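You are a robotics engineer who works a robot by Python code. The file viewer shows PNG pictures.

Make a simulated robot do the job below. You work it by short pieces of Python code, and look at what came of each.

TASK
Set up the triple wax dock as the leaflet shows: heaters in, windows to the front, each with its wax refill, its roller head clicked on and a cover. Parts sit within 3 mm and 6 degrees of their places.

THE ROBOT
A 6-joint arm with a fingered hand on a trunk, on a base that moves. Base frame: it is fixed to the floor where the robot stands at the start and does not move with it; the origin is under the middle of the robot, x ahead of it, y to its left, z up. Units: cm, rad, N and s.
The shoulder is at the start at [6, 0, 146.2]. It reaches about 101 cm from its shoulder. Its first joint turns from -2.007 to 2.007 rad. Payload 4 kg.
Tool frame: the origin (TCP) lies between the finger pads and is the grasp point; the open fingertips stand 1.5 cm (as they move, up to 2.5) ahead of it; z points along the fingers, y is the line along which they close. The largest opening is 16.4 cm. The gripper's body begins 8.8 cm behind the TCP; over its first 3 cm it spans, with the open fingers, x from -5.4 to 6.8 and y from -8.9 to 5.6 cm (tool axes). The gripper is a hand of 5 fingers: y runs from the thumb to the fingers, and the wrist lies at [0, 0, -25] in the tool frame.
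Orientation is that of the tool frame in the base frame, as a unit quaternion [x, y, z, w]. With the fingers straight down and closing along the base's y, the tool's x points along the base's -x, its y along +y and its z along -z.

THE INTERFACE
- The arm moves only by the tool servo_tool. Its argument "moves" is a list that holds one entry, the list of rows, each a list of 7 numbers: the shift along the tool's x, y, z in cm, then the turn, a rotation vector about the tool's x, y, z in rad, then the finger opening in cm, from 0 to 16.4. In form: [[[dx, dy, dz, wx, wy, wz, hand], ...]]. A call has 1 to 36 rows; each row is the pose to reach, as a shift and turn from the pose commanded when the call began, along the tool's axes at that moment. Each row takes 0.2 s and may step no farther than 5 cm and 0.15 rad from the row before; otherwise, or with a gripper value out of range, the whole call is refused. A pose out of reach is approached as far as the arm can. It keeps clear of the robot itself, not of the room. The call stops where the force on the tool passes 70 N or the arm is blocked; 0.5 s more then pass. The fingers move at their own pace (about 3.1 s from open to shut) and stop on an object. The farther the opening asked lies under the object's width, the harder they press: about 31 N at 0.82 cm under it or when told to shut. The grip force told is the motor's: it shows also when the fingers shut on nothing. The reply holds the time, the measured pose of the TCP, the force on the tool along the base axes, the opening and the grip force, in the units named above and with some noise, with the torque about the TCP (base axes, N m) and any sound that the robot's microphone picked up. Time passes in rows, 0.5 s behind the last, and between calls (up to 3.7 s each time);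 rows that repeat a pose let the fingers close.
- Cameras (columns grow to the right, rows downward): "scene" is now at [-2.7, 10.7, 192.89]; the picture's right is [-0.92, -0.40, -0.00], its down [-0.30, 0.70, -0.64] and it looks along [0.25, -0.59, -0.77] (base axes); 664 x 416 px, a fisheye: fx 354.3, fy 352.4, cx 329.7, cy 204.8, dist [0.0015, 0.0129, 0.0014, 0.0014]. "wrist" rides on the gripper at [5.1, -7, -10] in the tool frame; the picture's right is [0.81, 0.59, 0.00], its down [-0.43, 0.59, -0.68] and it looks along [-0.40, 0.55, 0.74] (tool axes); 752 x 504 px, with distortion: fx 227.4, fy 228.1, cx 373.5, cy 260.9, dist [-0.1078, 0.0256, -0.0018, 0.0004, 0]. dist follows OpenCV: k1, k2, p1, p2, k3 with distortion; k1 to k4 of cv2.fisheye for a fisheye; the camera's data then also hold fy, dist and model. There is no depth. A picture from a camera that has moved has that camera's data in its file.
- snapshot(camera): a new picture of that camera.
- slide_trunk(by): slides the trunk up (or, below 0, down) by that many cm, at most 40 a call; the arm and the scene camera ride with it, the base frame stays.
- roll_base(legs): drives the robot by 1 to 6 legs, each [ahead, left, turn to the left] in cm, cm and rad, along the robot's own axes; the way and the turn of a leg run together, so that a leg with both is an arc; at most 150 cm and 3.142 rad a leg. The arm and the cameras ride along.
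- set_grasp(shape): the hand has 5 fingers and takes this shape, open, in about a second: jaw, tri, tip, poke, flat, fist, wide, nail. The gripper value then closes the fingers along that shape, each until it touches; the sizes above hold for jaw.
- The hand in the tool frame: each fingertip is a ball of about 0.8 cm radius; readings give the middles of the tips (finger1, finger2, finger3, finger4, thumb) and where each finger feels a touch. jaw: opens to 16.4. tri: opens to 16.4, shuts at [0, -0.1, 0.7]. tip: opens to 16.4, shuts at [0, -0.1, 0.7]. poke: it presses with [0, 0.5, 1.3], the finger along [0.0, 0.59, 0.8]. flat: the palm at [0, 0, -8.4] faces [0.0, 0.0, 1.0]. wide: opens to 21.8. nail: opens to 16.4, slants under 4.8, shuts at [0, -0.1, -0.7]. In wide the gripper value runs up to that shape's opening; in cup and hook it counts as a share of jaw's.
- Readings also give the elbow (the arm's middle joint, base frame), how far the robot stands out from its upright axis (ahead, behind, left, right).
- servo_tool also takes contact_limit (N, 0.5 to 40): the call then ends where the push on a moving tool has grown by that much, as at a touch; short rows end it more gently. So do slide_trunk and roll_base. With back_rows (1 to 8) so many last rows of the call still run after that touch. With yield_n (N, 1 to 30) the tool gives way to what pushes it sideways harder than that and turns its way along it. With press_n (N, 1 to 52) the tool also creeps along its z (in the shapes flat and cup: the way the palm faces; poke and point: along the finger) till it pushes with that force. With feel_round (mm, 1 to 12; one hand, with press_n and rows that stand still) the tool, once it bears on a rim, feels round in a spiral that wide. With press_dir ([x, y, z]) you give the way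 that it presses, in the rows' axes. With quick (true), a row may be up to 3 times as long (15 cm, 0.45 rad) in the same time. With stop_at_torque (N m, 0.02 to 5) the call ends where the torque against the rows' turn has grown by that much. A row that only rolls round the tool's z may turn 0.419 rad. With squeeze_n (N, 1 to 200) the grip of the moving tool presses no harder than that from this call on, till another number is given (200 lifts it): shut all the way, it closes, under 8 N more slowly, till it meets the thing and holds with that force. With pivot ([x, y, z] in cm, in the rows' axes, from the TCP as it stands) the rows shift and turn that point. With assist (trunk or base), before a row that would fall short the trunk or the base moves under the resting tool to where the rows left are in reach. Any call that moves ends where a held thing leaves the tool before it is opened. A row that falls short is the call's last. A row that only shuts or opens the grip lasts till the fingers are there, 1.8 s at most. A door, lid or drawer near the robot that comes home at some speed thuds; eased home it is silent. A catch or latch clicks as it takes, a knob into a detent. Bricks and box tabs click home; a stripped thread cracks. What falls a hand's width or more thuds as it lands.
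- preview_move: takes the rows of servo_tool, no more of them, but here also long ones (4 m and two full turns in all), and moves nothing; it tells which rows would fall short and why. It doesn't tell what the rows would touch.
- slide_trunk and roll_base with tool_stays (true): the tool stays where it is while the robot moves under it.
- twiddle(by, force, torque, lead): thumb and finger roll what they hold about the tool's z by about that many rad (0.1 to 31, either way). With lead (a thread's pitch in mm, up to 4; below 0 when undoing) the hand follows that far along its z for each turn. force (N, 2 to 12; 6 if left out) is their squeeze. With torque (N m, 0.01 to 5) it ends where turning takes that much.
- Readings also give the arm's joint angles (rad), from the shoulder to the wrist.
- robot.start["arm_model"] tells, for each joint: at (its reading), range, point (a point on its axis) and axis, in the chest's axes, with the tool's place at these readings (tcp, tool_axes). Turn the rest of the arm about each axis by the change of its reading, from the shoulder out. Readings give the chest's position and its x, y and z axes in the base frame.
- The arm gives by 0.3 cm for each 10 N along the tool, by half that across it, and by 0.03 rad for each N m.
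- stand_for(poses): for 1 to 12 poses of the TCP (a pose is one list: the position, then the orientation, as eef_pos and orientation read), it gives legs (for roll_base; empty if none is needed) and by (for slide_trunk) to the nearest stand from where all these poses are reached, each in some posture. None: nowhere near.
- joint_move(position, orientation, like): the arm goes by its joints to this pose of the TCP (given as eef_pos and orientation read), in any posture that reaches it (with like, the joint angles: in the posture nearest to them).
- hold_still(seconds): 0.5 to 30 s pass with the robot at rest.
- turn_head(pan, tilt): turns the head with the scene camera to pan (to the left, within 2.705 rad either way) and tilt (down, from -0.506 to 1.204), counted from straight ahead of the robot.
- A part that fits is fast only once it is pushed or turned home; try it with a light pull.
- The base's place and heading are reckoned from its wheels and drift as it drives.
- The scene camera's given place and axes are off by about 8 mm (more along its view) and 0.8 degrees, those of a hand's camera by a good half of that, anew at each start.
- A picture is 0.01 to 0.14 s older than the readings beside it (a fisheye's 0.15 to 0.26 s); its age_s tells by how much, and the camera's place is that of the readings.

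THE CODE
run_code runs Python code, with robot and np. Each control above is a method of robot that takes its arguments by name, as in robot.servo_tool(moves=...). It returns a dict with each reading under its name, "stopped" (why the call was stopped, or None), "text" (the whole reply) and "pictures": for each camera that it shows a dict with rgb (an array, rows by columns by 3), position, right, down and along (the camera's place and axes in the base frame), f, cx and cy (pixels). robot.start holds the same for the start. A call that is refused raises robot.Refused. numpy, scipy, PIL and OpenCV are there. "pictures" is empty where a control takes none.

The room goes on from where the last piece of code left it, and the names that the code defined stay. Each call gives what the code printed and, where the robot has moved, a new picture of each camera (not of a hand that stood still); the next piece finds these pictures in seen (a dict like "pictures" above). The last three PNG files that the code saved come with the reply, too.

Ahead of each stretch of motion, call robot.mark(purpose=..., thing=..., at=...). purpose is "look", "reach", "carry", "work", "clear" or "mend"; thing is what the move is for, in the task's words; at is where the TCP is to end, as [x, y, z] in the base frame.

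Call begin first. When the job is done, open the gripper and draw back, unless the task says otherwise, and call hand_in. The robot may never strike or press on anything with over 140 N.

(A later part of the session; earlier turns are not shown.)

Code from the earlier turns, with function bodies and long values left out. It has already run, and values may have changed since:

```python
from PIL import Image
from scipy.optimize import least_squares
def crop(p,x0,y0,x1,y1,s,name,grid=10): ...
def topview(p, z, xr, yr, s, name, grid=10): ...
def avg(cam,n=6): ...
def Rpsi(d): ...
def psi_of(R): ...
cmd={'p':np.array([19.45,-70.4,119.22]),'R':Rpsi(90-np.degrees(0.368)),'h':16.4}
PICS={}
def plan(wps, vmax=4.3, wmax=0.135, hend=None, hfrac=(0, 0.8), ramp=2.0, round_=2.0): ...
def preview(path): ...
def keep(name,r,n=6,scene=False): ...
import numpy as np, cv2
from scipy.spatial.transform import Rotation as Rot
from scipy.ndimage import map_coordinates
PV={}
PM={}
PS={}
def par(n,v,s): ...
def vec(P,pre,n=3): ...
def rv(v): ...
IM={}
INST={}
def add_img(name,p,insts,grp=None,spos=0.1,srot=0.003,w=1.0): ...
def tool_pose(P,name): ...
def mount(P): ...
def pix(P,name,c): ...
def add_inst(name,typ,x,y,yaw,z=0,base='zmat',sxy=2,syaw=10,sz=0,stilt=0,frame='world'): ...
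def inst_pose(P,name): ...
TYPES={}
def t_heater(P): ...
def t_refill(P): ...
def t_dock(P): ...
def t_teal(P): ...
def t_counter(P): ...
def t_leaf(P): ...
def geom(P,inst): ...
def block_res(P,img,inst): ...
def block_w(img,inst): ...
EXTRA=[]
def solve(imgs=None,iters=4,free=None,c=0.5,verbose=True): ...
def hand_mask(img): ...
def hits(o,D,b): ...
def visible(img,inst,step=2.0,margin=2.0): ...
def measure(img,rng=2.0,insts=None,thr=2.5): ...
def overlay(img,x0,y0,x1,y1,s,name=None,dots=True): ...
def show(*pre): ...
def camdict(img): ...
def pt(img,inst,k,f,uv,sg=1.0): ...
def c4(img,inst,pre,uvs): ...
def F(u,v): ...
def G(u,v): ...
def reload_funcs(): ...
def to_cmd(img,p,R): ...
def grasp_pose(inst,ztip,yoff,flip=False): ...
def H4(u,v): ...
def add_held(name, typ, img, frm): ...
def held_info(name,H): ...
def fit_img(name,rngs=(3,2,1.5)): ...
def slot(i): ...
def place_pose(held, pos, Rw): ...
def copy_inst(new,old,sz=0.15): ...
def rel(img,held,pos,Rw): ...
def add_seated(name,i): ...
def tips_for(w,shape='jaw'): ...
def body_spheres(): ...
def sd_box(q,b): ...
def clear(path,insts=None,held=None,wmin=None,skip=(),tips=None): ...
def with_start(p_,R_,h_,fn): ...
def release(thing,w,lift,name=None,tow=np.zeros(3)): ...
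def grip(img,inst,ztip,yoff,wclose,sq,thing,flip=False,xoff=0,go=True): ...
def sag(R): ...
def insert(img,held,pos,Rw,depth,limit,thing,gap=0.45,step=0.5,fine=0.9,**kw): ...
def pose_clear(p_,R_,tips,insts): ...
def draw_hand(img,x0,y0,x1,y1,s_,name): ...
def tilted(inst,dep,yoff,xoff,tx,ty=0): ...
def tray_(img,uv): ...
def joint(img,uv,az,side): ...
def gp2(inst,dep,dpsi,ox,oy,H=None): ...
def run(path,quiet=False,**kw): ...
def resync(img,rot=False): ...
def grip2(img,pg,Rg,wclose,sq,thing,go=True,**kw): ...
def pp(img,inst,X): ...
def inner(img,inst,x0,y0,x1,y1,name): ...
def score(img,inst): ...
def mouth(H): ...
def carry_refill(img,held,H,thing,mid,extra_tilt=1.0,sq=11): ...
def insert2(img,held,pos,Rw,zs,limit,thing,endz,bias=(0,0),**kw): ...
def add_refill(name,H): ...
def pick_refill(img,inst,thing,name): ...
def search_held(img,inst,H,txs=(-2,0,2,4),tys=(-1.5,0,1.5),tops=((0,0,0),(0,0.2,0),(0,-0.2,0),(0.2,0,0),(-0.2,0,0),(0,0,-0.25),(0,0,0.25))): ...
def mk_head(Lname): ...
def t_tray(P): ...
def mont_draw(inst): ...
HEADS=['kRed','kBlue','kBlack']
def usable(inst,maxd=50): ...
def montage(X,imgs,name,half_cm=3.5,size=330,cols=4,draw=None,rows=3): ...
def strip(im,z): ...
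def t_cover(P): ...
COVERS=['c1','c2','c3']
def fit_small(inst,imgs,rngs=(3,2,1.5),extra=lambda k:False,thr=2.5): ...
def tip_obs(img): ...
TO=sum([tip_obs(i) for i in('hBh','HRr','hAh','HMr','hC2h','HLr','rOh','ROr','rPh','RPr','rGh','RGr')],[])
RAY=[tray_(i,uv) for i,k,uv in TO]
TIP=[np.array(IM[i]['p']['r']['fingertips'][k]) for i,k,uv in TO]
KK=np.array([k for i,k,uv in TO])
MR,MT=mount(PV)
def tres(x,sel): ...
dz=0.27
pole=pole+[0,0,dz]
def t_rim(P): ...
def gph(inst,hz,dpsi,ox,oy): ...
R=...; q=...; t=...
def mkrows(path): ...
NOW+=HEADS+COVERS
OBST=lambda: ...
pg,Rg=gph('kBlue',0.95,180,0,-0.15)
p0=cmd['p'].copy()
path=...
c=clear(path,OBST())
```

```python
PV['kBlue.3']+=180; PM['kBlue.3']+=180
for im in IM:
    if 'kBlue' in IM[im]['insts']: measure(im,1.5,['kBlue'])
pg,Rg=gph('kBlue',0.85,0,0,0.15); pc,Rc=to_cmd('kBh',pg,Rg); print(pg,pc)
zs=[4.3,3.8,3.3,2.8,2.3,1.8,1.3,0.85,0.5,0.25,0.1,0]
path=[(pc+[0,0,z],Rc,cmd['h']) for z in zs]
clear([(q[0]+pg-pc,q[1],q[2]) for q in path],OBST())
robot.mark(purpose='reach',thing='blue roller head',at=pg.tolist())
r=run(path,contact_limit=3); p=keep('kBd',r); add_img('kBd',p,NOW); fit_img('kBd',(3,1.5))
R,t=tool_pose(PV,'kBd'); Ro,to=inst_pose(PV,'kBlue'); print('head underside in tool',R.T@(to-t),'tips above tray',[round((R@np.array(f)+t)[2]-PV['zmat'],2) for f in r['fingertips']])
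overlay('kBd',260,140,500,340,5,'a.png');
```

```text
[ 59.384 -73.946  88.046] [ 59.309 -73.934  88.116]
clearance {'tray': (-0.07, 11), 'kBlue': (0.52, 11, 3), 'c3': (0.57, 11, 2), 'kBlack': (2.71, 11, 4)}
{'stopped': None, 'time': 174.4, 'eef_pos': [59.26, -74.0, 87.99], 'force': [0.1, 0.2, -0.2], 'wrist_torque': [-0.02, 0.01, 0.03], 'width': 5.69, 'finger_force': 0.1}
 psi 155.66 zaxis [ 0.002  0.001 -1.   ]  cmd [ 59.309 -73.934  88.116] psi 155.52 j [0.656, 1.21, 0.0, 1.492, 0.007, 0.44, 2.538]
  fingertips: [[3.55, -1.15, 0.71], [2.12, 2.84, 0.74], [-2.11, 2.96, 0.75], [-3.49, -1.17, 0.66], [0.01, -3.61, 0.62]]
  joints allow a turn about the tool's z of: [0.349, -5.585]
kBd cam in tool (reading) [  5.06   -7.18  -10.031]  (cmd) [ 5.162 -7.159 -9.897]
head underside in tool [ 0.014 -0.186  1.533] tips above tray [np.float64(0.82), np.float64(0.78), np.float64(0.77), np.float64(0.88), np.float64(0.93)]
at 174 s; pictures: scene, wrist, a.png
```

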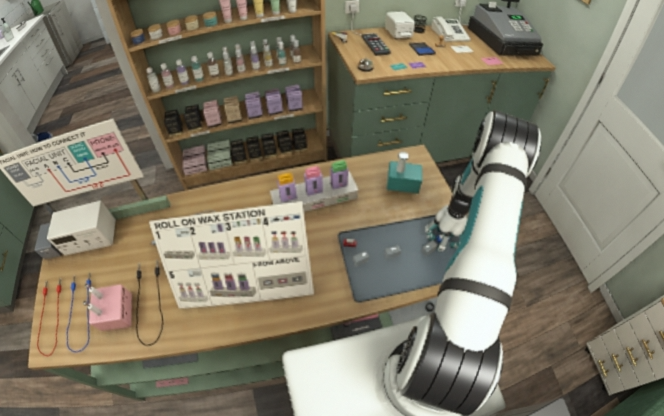

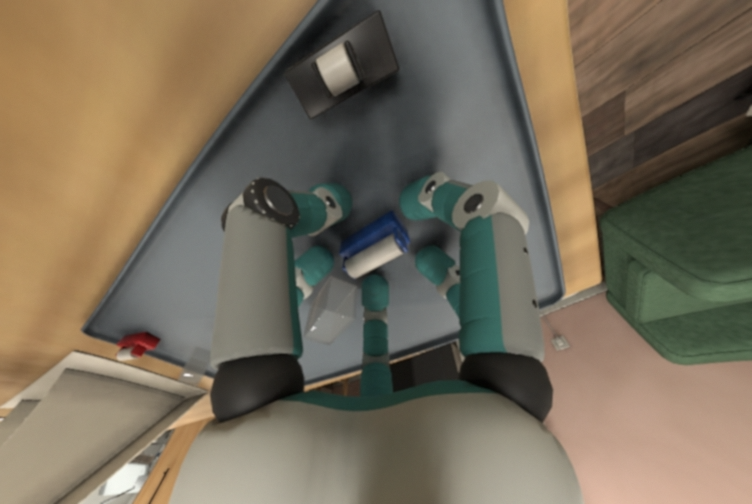

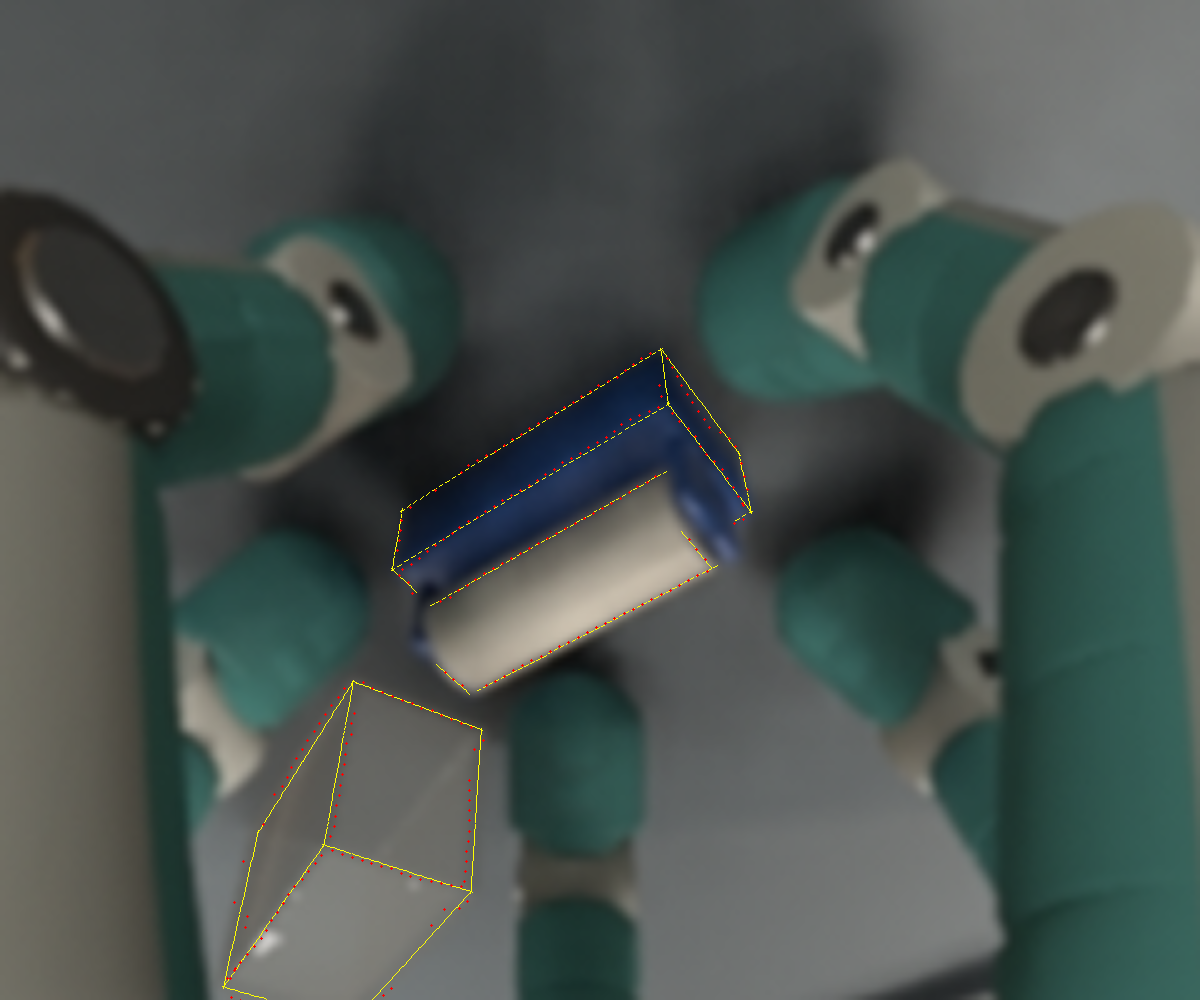

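```python
robot.mark(purpose='reach',thing='blue roller head',at=pg.tolist())
r=run([(cmd['p'],cmd['R'],1.3)],squeeze_n=6); p=keep('kBg',r); NOW.remove('kBlue')
add_img('kBg',p,NOW); fit_img('kBg',(3,1.5)); add_held('kB_1','headB','kBg','kBlue'); IM['kBg']['insts'].append('kB_1')
HT=2.6
search_held('kBg','kB_1',HT,(-6,0,6),(0,)); fit_img('kBg',(2,1.5)); held_info('kB_1',HT)
overlay('kBg',300,170,450,320,7,'a.png');
```

```text
{'stopped': None, 'time': 175.8, 'eef_pos': [59.27, -74.01, 88.02], 'force': [0.3, -0.4, 0.9], 'wrist_torque': [-0.01, -0.05, -0.01], 'width': 3.36, 'finger_force': 6.0}
 psi 155.66 zaxis [ 0.004  0.    -1.   ]  cmd [ 59.309 -73.934  88.116] psi 155.52 j [0.656, 1.208, 0.0, 1.492, 0.007, 0.44, 2.538]
  mean force: [0.14, -0.11, 1.11]
  fingertips: [[2.63, -0.77, 0.77], [0.97, 1.44, 0.27], [-0.91, 1.39, 0.34], [-2.66, -0.77, 0.69], [0.01, -1.85, 0.47]]
  touch: [[2.07, -0.8, 0.76], [0.97, 0.78, 0.34], [-0.98, 0.83, 0.61], [-2.01, -0.78, 0.81], -]
  joints allow a turn about the tool's z of: [0.349, -5.585]
kBg cam in tool (reading) [  5.071  -7.194 -10.014]  (cmd) [ 5.184 -7.158 -9.927]
[(68, [-0.02, -0.05, 1.43, -0.47, 7.3, 0.16]), (67, [-0.05, -0.01, 1.45, -0.61, 8.1, -0.15]), (66, [-0.03, -0.02, 1.44, -0.51, 7.92, 0.11])]
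kB_1 bottom [-0.074  0.021  1.468] top [-0.048 -0.367 -1.103] yaw -0.60 tilt x 8.58 y -0.49 sd [np.float64(0.05), np.float64(0.07), np.float64(0.07), np.float64(0.76), np.float64(1.32), np.float64(0.77)]
at 176 s; pictures: scene, wrist, a.png
```

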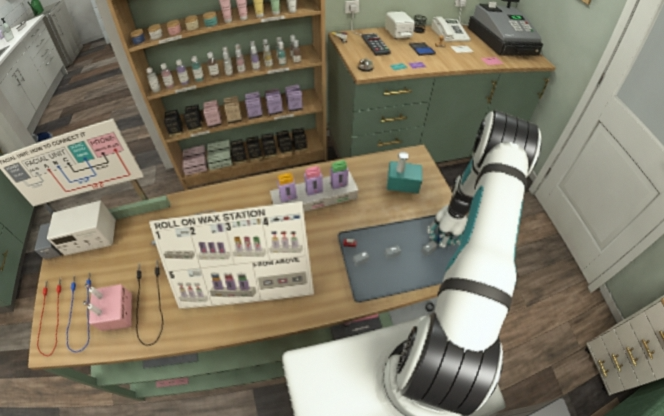

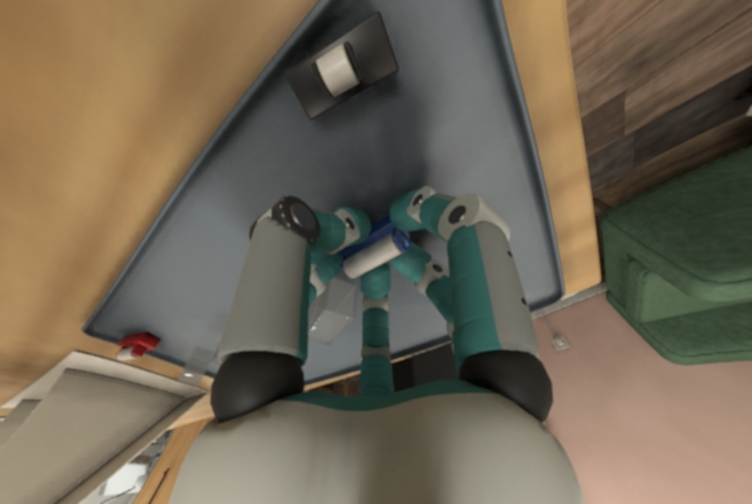

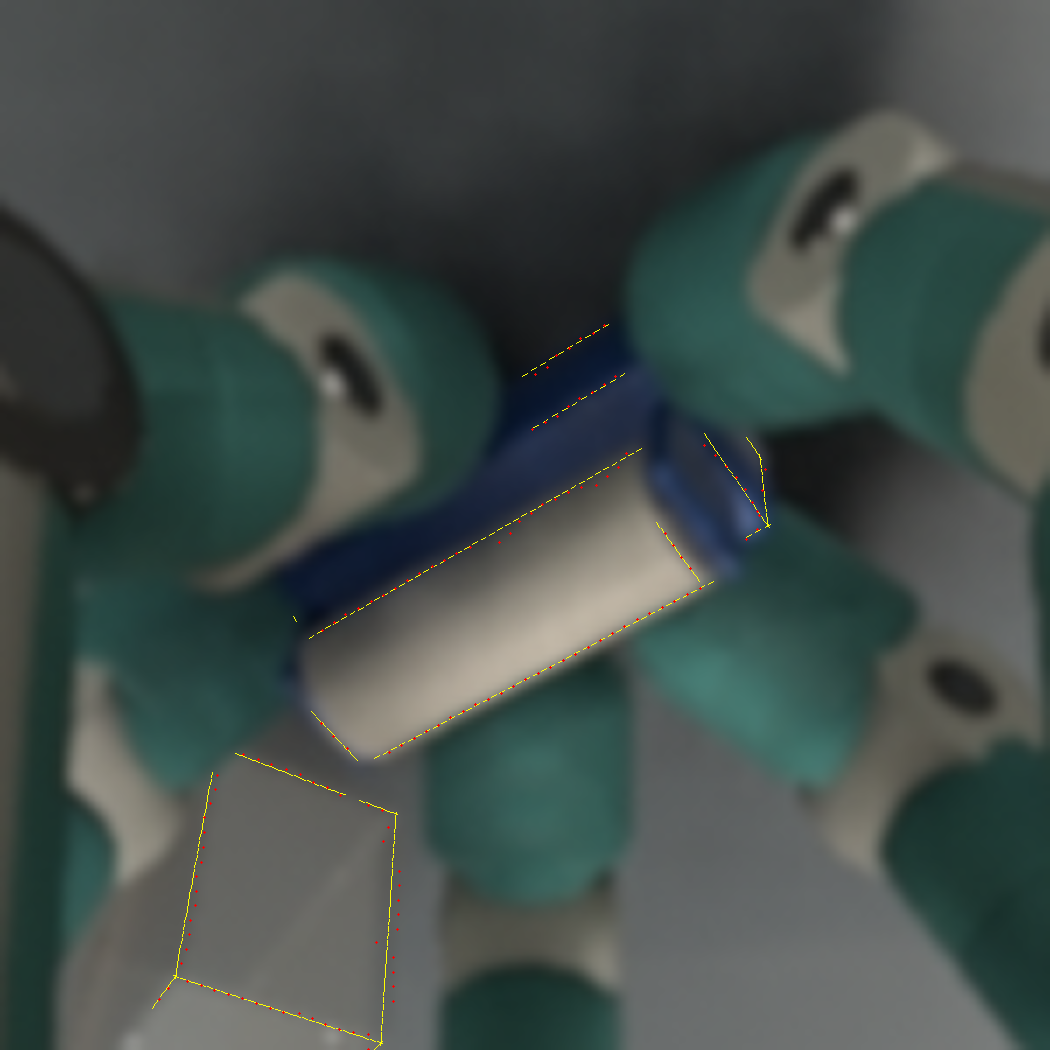

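```python
def shoulder(Rn):
    R,t=inst_pose(PV,Rn); return t+R[:,2]*PV['rH'],R
ps,Rs=shoulder('RL'); ph,Rh=place_pose('kB_1',ps+[0,0,PV['nH']+1.2],Rs); pc,Rc=to_cmd('kBg',ph,Rh); Rc=sag(Rc); print(ph,psi_of(Rh),Rh[:,2])
p0=cmd['p'].copy()
path=[(p0,cmd['R'],1.0)]+with_start(p0,cmd['R'],1.0,lambda:plan([(p0+[0,0,5],cmd['R']),(p0+[4,3,11],Rpsi(180)),(np.array([80,-56,106]),Rpsi(265)),(pc+[-3,-1.5,2],Rpsi(334)),(pc,Rc)],vmax=4.3,wmax=0.145))
c=clear(path[2:],OBST(),held='kB_1',tips=PICS['kBg']['r']['fingertips'])
if preview(path):
    robot.mark(purpose='carry',thing='blue roller head',at=ph.tolist())
    r=run(path,squeeze_n=10); p=keep('kBp',r); copy_inst('kB_2','kB_1',0.15); add_img('kBp',p,NOW); fit_img('kBp',(3,1.5)); IM['kBp']['insts'].append('kB_2')
    search_held('kBp','kB_2',HT,(-6,0,6),(0,)); fit_img('kBp',(2,1.5)); held_info('kB_2',HT); rel('kBp','kB_2',*shoulder('RL'))
    overlay('kBp',290,130,470,320,6,'a.png')
```

```text
[101.355 -40.415 104.837] -17.487871875874088 [-0.135  0.052 -0.99 ]
clearance {'c3': (1.3, 0, 3), 'RL': (1.32, 24, 6), 'tray': (1.5, 0), 'RM': (3.65, 24, 3)}
27 rows: every row is in reach
fingertips at the last pose, as now bent (base frame): [[101.2, -37.7, 104.4], [102.9, -39.9, 104.4], [102.3, -41.8, 104.3], [99.7, -42.6, 104.3], [99.5, -39.8, 104.8]]
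{'stopped': None, 'time': 182.6, 'eef_pos': [101.48, -40.52, 104.92], 'force': [0.2, -0.2, -0.1], 'wrist_torque': [-0.03, 0.01, 0.0], 'width': 3.21, 'finger_force': 10.4}
 psi -17.57 zaxis [-0.116  0.051 -0.992]  cmd [101.307 -40.4   104.96 ] psi -17.54 j [-0.162, 1.468, 0.0, 0.419, 0.03, 1.377, 0.096]
  fingertips: [[2.63, -0.77, 0.77], [1.02, 1.32, 0.27], [-0.88, 1.3, 0.28], [-2.66, -0.77, 0.69], [0.0, -1.84, 0.45]]
  touch: [[2.12, -0.77, 0.78], [1.04, 0.68, 0.59], [-0.97, 0.77, 0.6], [-2.0, -0.86, 0.66], [-0.06, -1.26, 0.4]]
  joints allow a turn about the tool's z of: [2.793, -2.967]
kBp cam in tool (reading) [ 4.887 -6.922 -9.991]  (cmd) [ 4.833 -6.759 -9.945]
[(63, [0.07, -0.33, 1.41, 0.87, 2.29, 1.36]), (62, [0.06, -0.31, 1.42, 1.1, 2.54, 1.34]), (62, [0.06, -0.31, 1.42, 1.09, 2.56, 1.35])]
kB_2 bottom [ 0.058 -0.316  1.427] top [-0.008 -0.418 -1.17 ] yaw 1.03 tilt x 2.26 y 1.41 sd [np.float64(0.04), np.float64(0.05), np.float64(0.06), np.float64(0.86), np.float64(0.97), np.float64(0.73)]
held underside vs target: offset [ 0.007 -0.154  2.165] turn deg [-5.394  2.34   1.433]
at 183 s; pictures: scene, wrist, a.png
```

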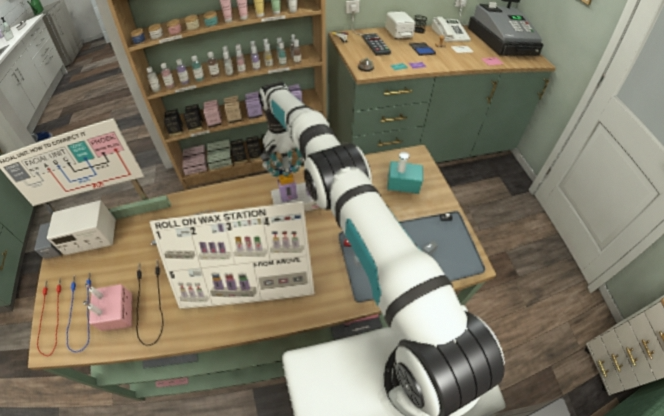

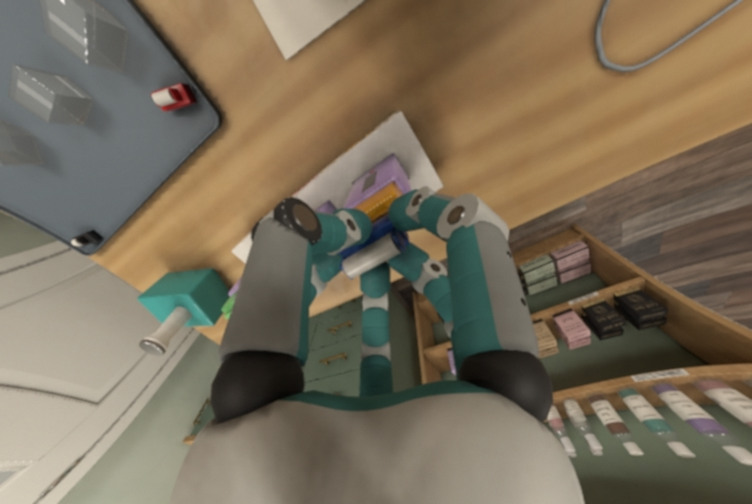

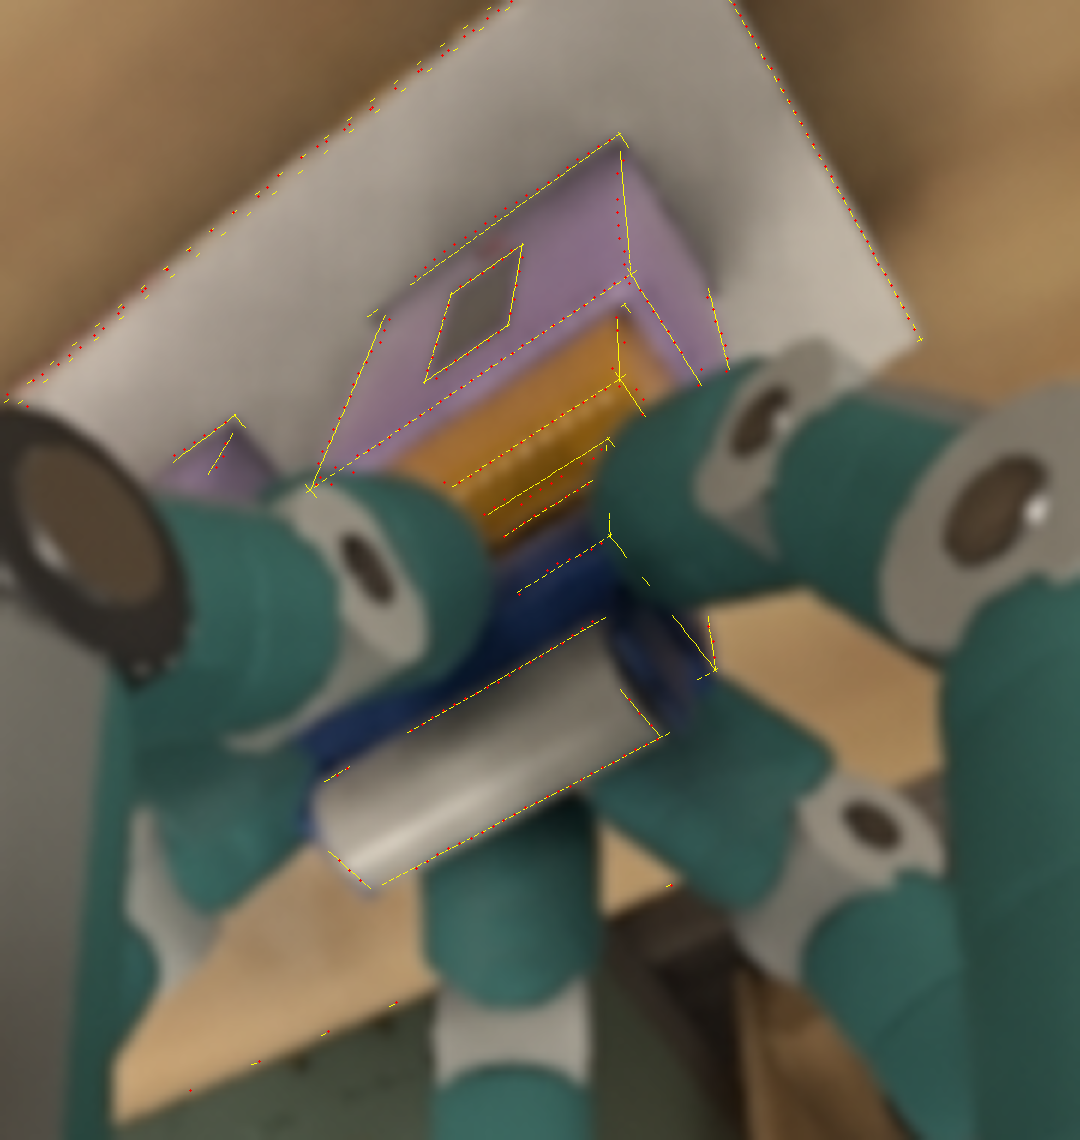

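```python
def touch_pts(r):
    l=[x for x in r['text'].split('\n') if x.startswith('touch:')]
    if not l: return [None]*5
    return eval(l[0][6:].replace('-,','None,').replace('-]','None]'))
def add_touch(inst,r,W,T,sig=0.07,yb=0.04):
    tp=touch_pts(r)
    def f(P):
        R,t=inst_pose(P,inst); q=[None if v is None else R.T@(np.array(v)+[0,yb,0]-t) for v in tp]; out=[]
        if q[0] is not None and q[3] is not None: out.append((q[0][0]+q[3][0])/2/sig)
        if all(q[i] is not None for i in(1,2,4)): out.append(((q[1][1]+q[2][1])/2+q[4][1])/2/sig)
        if q[1] is not None and q[2] is not None: out.append((q[1][1]-q[2][1])/(sig*1.6))
        return np.array(out or [0.])
    EXTRA.append(f)
def bright(im,g=0.55): return (255*(im/255.)**g).astype(np.uint8)
def side_by_side(img,x0,y0,x1,y1,s_,name):
    c=overlay(img,x0,y0,x1,y1,s_,None); Image.fromarray(bright(np.hstack([crop(IM[img]['p'],x0,y0,x1,y1,s_,None),c]))).save(name)
for i in range(6): PV['kB_2.%d'%i]=PM['kB_2.%d'%i]=PV['kB_1.%d'%i]
PV['kB_2.1']-=0.05; PV['kB_2.2']-=0.05
add_touch('kB_2',PICS['kBp']['r'],'kW','kT')
IM['kBp']['tight']={('kB_2','RL'),('RL','kB_2'),('HL','RL'),('RL','HL')}
fit_img('kBp',(1.5,1.5,1.5)); held_info('kB_1',HT);held_info('kB_2',HT); rel('kBp','kB_2',*shoulder('RL'))
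side_by_side('kBp',330,175,420,290,9,'a.png')
```

```text
kB_1 bottom [-0.072  0.014  1.462] top [-0.039 -0.372 -1.109] yaw -0.67 tilt x 8.54 y -0.62 sd [np.float64(0.05), np.float64(0.07), np.float64(0.07), np.float64(0.76), np.float64(1.32), np.float64(0.77)]
kB_2 bottom [ 0.01  -0.066  1.439] top [-0.018 -0.458 -1.131] yaw 0.40 tilt x 8.68 y 0.56 sd [np.float64(0.04), np.float64(0.04), np.float64(0.06), np.float64(0.82), np.float64(0.88), np.float64(0.74)]
held underside vs target: offset [0.068 0.097 2.118] turn deg [1.04  1.505 0.831]
at 183 s; pictures: a.png
```

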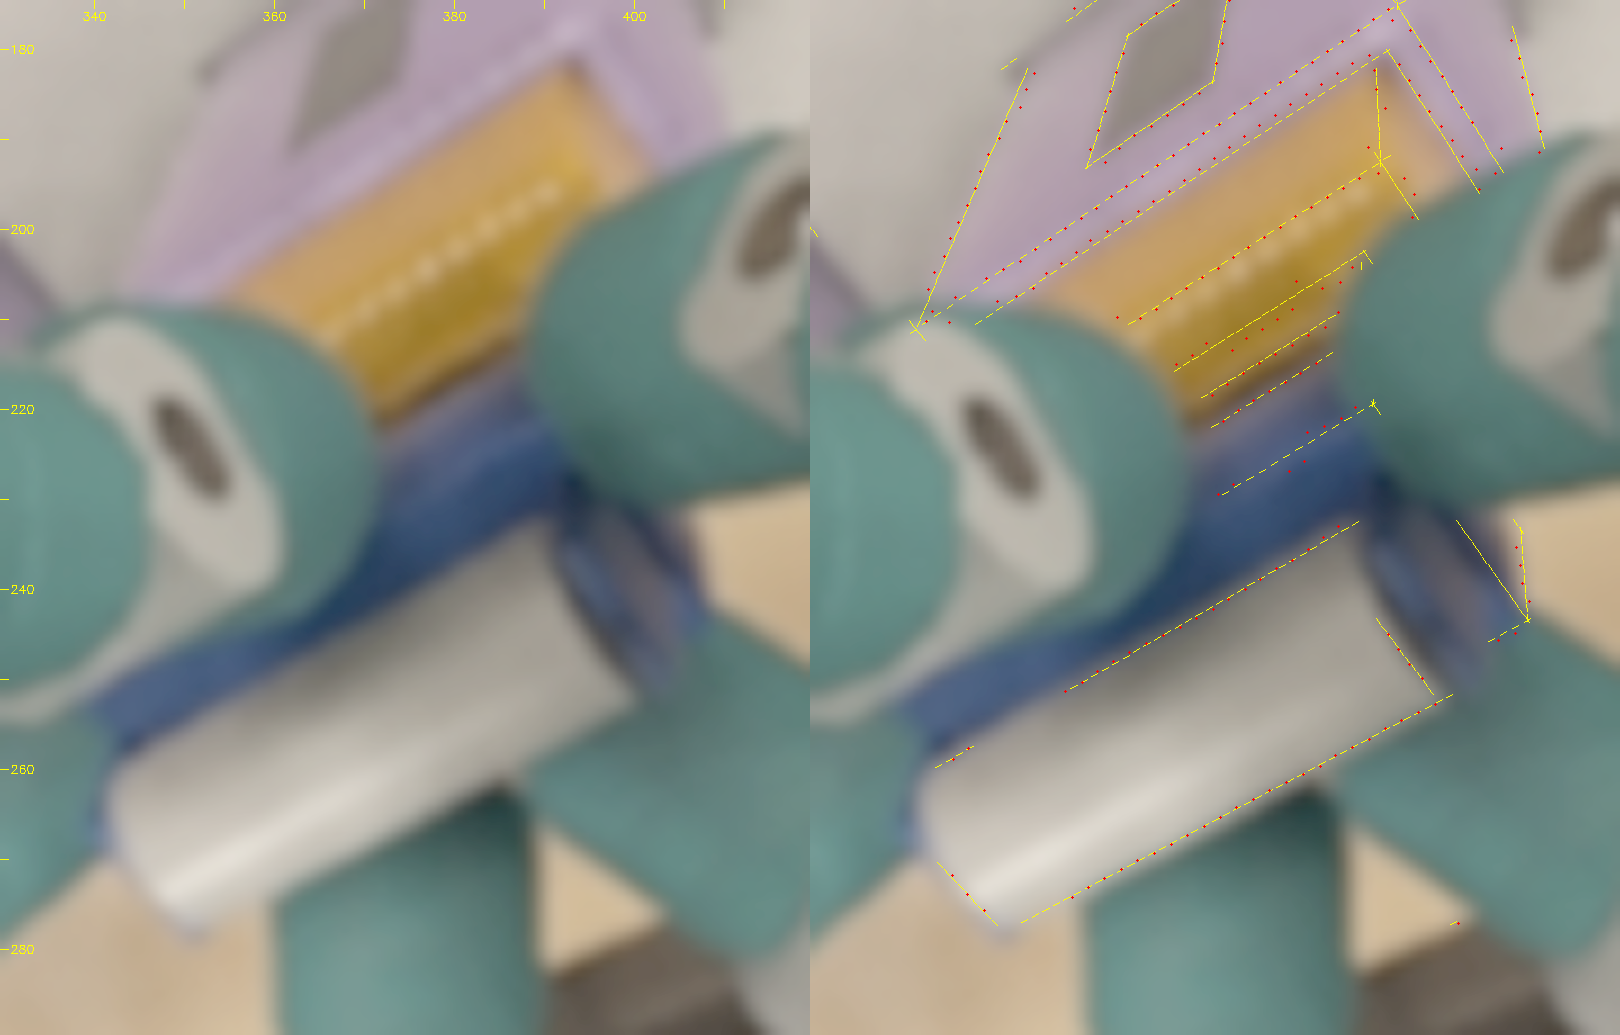

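```python
print(tool_pose(PV,'kBp')[1],cmd['p'])
PV['kB_2.3']=-0.1; PV['kB_2.5']=0.0; PV['kB_2.0']=0.0; PV['kB_2.4']=8.3
zs=[1.75,1.4,1.15,0.95,0.8,0.65,0.5,0.35,0.2,0.05,-0.1,-0.25,-0.4]
r=insert2('kBp','kB_2',*shoulder('RL'),zs,4,'blue roller head',0); p=keep('kBs',r)
copy_inst('kB_3','kB_2',0.15); add_img('kBs',p,NOW); fit_img('kBs',(3,1.5)); IM['kBs']['insts'].append('kB_3'); add_touch('kB_3',r,'kW','kT')
fit_img('kBs',(2,1.5,1.5)); held_info('kB_3',HT); rel('kBs','kB_3',*shoulder('RL'))
side_by_side('kBs',330,175,420,290,9,'a.png')
```

```text
[101.451 -40.606 104.962] [101.307 -40.4   104.96 ]
13 rows: every row is in reach
fingertips at the last pose, as now bent (base frame): [[101.2, -37.6, 101.8], [102.8, -39.8, 101.9], [102.2, -41.6, 101.9], [99.6, -42.5, 101.8], [99.5, -39.7, 102.2]]
{'stopped': "stopped in row 10: the force on the tool changed by as much as was asked; the commanded pose now lies on the row's line, as far along as the tool got", 'time': 185.1, 'eef_pos': [101.2, -40.38, 103.4], 'force': [0.3, 0.2, 0.0], 'wrist_torque': [-0.01, -0.03, 0.02], 'width': 3.21, 'finger_force': 9.8}
 psi -18.20 zaxis [-0.129  0.039 -0.991]  cmd [101.2  -40.38 103.4 ] psi -18.04 j [-0.171, 1.522, 0.0, 0.358, 0.014, 1.395, 0.117]
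  fingertips: [[2.63, -0.77, 0.77], [1.02, 1.32, 0.27], [-1.02, 1.27, 0.4], [-2.66, -0.77, 0.69], [0.0, -1.84, 0.45]]
  touch: [[1.99, -0.82, 0.67], [1.09, 0.68, 0.71], [-1.05, 0.68, 0.6], [-2.06, -0.8, 0.72], [0.03, -1.21, 0.43]]
  joints allow a turn about the tool's z of: [2.793, -3.142]
  stopped in row 10: the force on the tool changed by as much as was asked; the commanded pose now lies on the row's line, as far along as the tool got
 sunk by -0.56
kBs cam in tool (reading) [ 5.162 -6.91  -9.993]  (cmd) [ 5.196 -6.966 -9.936]
kB_3 bottom [-0.024 -0.032  1.479] top [-0.064 -0.423 -1.091] yaw -0.05 tilt x 8.65 y 0.89 sd [np.float64(0.04), np.float64(0.05), np.float64(0.06), np.float64(0.83), np.float64(0.92), np.float64(0.74)]
held underside vs target: offset [-0.018 -0.071  0.495] turn deg [ 0.572  0.779 -0.132]
at 185 s; pictures: scene, wrist, a.png
```

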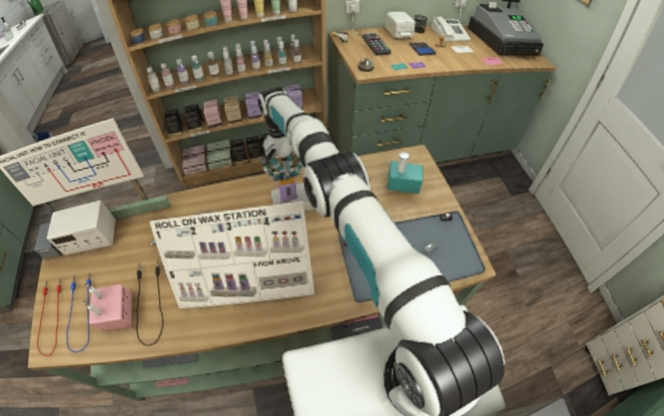

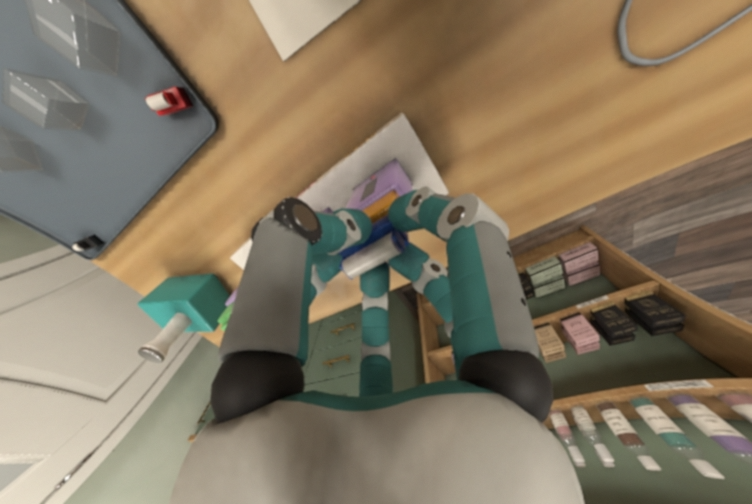

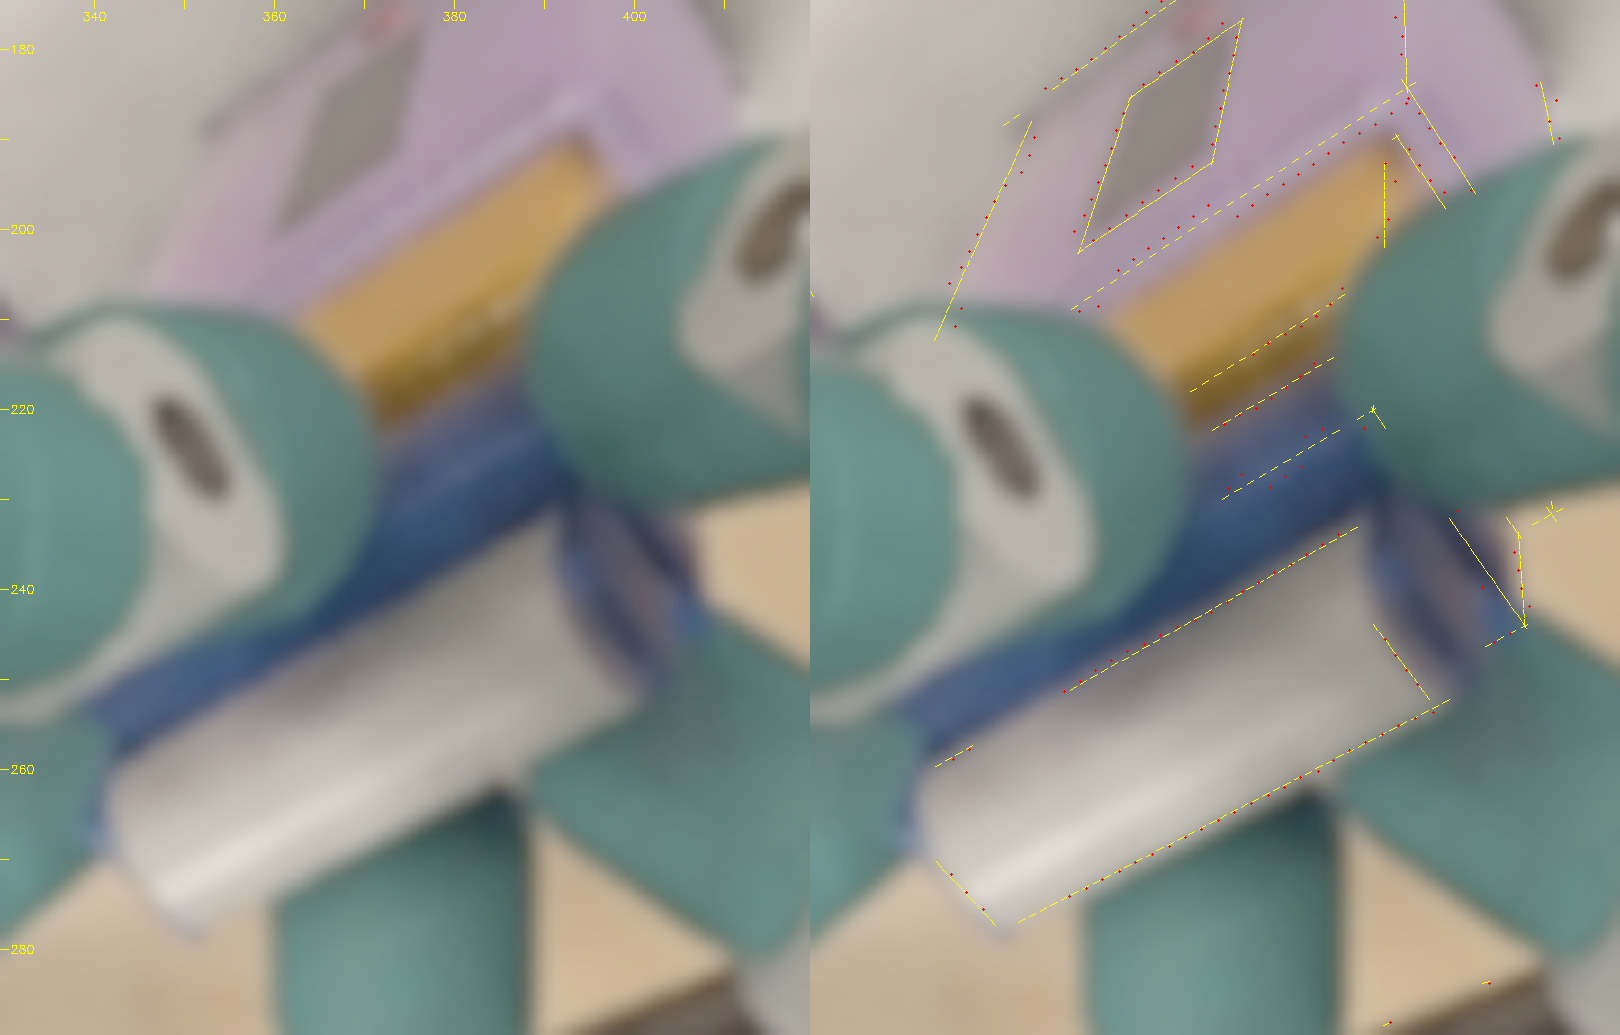

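```python
resync('kBs'); p0=cmd['p'].copy(); Yd=shoulder('RL')[1][:,1]
robot.mark(purpose='work',thing='blue roller head',at=(p0+[0,0,-0.5]).tolist())
path=[(p0+Yd*0.03+[0,0,-z],cmd['R'],1.0) for z in np.arange(0.1,1.45,0.12)]
if preview(path):
    r=run(path,contact_limit=16,squeeze_n=15); p=keep('kBc',r)
    copy_inst('kB_4','kB_3',0.3); add_img('kBc',p,NOW); fit_img('kBc',(3,1.5)); IM['kBc']['insts'].append('kB_4')
    search_held('kBc','kB_4',HT,(-4,0),(0,)); fit_img('kBc',(2,1.5,1.5)); held_info('kB_4',HT); rel('kBc','kB_4',*shoulder('RL'))
    side_by_side('kBc',330,175,420,290,9,'a.png')
```

```text
12 rows: every row is in reach
fingertips at the last pose, as now bent (base frame): [[101.2, -37.6, 101.3], [102.7, -39.8, 101.5], [102.1, -41.7, 101.4], [99.6, -42.6, 101.4], [99.5, -39.8, 101.8]]
{'stopped': "stopped in row 12: the force on the tool changed by as much as was asked; the commanded pose now lies on the row's line, as far along as the tool got", 'time': 188.0, 'eef_pos': [101.38, -40.46, 102.94], 'force': [1.2, -0.2, 2.3], 'wrist_torque': [-0.01, -0.02, 0.02], 'width': 3.29, 'finger_force': 15.1}
 psi -18.27 zaxis [-0.127  0.039 -0.991]  cmd [101.38 -40.46 102.94] psi -18.04 j [-0.169, 1.576, 0.0, 0.269, 0.014, 1.429, 0.117]
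  fingertips: [[2.49, -0.81, 0.78], [0.86, 1.26, 0.28], [-0.84, 1.35, 0.27], [-2.54, -0.72, 0.71], [0.04, -1.72, 0.32]]
  touch: [[2.16, -0.75, 0.69], [0.99, 0.68, 0.8], [-1.01, 0.71, 0.73], [-2.03, -0.76, 0.68], [-0.02, -1.24, 0.26]]
  joints allow a turn about the tool's z of: [2.793, -2.967]
  heard: snap
  stopped in row 12: the force on the tool changed by as much as was asked; the commanded pose now lies on the row's line, as far along as the tool got
kBc cam in tool (reading) [ 5.178 -6.848 -9.905]  (cmd) [ 5.215 -6.925 -9.831]
[(57, [-0.02, -0.07, 1.43, -0.33, 6.93, 0.44]), (57, [-0.02, -0.07, 1.43, -0.35, 6.92, 0.44]), (55, [0.06, -0.28, 1.36, 0.68, 2.64, 1.26])]
kB_4 bottom [-0.021 -0.07   1.433] top [-0.039 -0.379 -1.149] yaw -0.39 tilt x 6.83 y 0.45 sd [np.float64(0.04), np.float64(0.06), np.float64(0.07), np.float64(1.01), np.float64(0.91), np.float64(0.71)]
held underside vs target: offset [-0.008  0.004  0.013] turn deg [-1.148  0.316 -0.399]
at 188 s; pictures: scene, wrist, a.png
```

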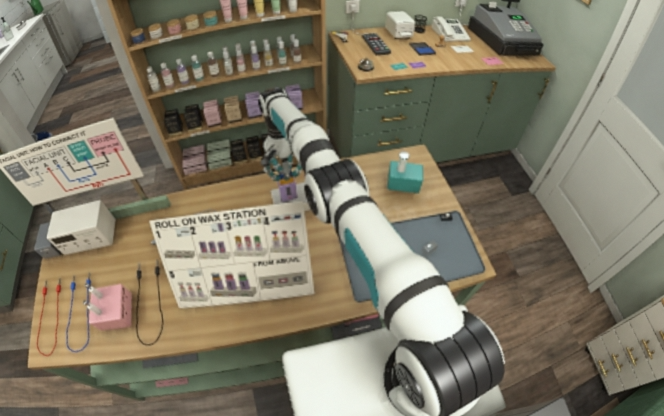

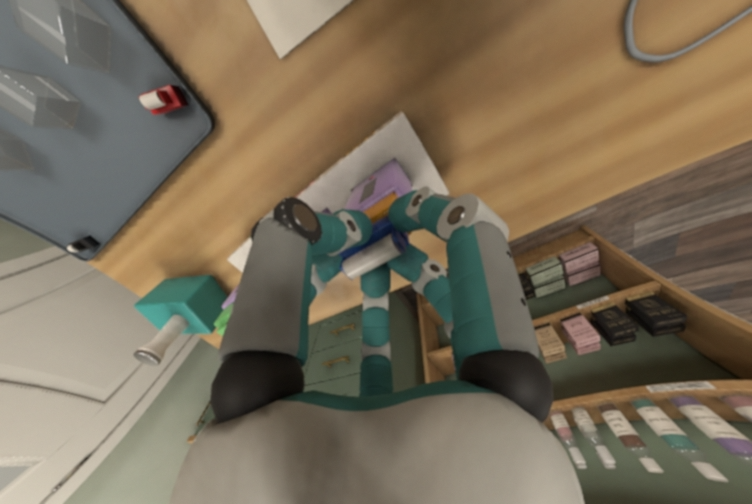

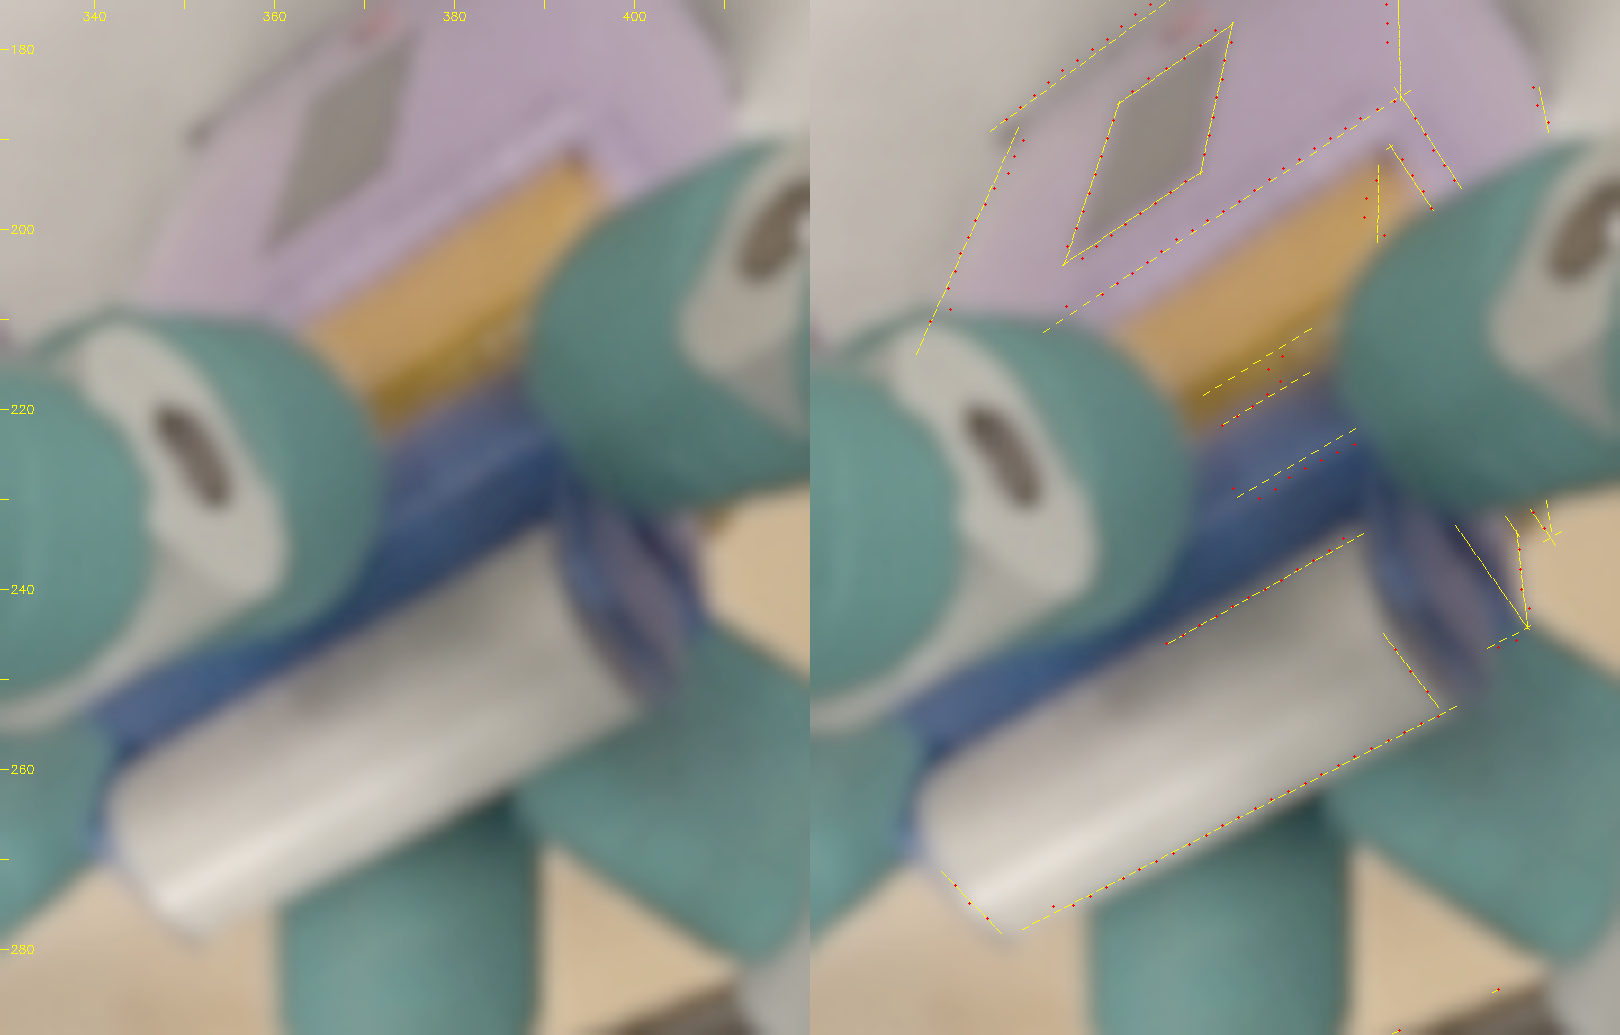

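```python
def pull_test(thing,img,held,Rn,name,up=0.6):
    resync(img); p0=cmd['p'].copy()
    robot.mark(purpose='work',thing=thing,at=(p0+[0,0,up]).tolist())
    r=run([(p0+[0,0,z],cmd['R'],cmd['h']) for z in(up/3,2*up/3,up,up,up,up)],contact_limit=5); p=keep(name,r)
    add_img(name,p,[i for i in NOW if i!=Rn]); fit_img(name,(3,1.5))
    print(' hand rose by',(tool_pose(PV,name)[1]-tool_pose(PV,img)[1]).round(2))
    Image.fromarray(bright(np.hstack([crop(IM[img]['p'],330,165,425,290,8,None),crop(p,330,165,425,290,8,None)]))).save('a.png')
    return p0
pseat=pull_test('blue roller head','kBc','kB_4','RL','kBt')
S3=avg('scene',6); crop(S3,255,150,355,215,10,'b.png');
```

```text
{'stopped': None, 'time': 189.4, 'eef_pos': [101.19, -40.4, 103.33], 'force': [-0.3, -0.3, -1.3], 'wrist_torque': [-0.01, 0.0, -0.02], 'width': 3.28, 'finger_force': 15.1}
 psi -18.27 zaxis [-0.127  0.039 -0.991]  cmd [101.423 -40.46  103.451] psi -18.04 j [-0.171, 1.513, 0.0, 0.374, 0.014, 1.386, 0.119]
  mean force: [0.68, -0.19, -1.27]
  fingertips: [[2.6, -0.74, 0.71], [0.86, 1.26, 0.28], [-0.84, 1.35, 0.27], [-2.54, -0.72, 0.71], [0.04, -1.72, 0.32]]
  touch: [[2.11, -0.76, 0.74], [0.94, 0.67, 0.89], [-1.02, 0.73, 0.82], [-2.1, -0.86, 0.72], [-0.07, -1.18, 0.44]]
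  joints allow a turn about the tool's z of: [2.793, -3.142]
kBt cam in tool (reading) [  5.172  -6.881 -10.011]  (cmd) [ 5.194 -7.181 -9.784]
 hand rose by [-0.11  0.1   0.46]
at 189 s; pictures: scene, wrist, a.png, b.png
```

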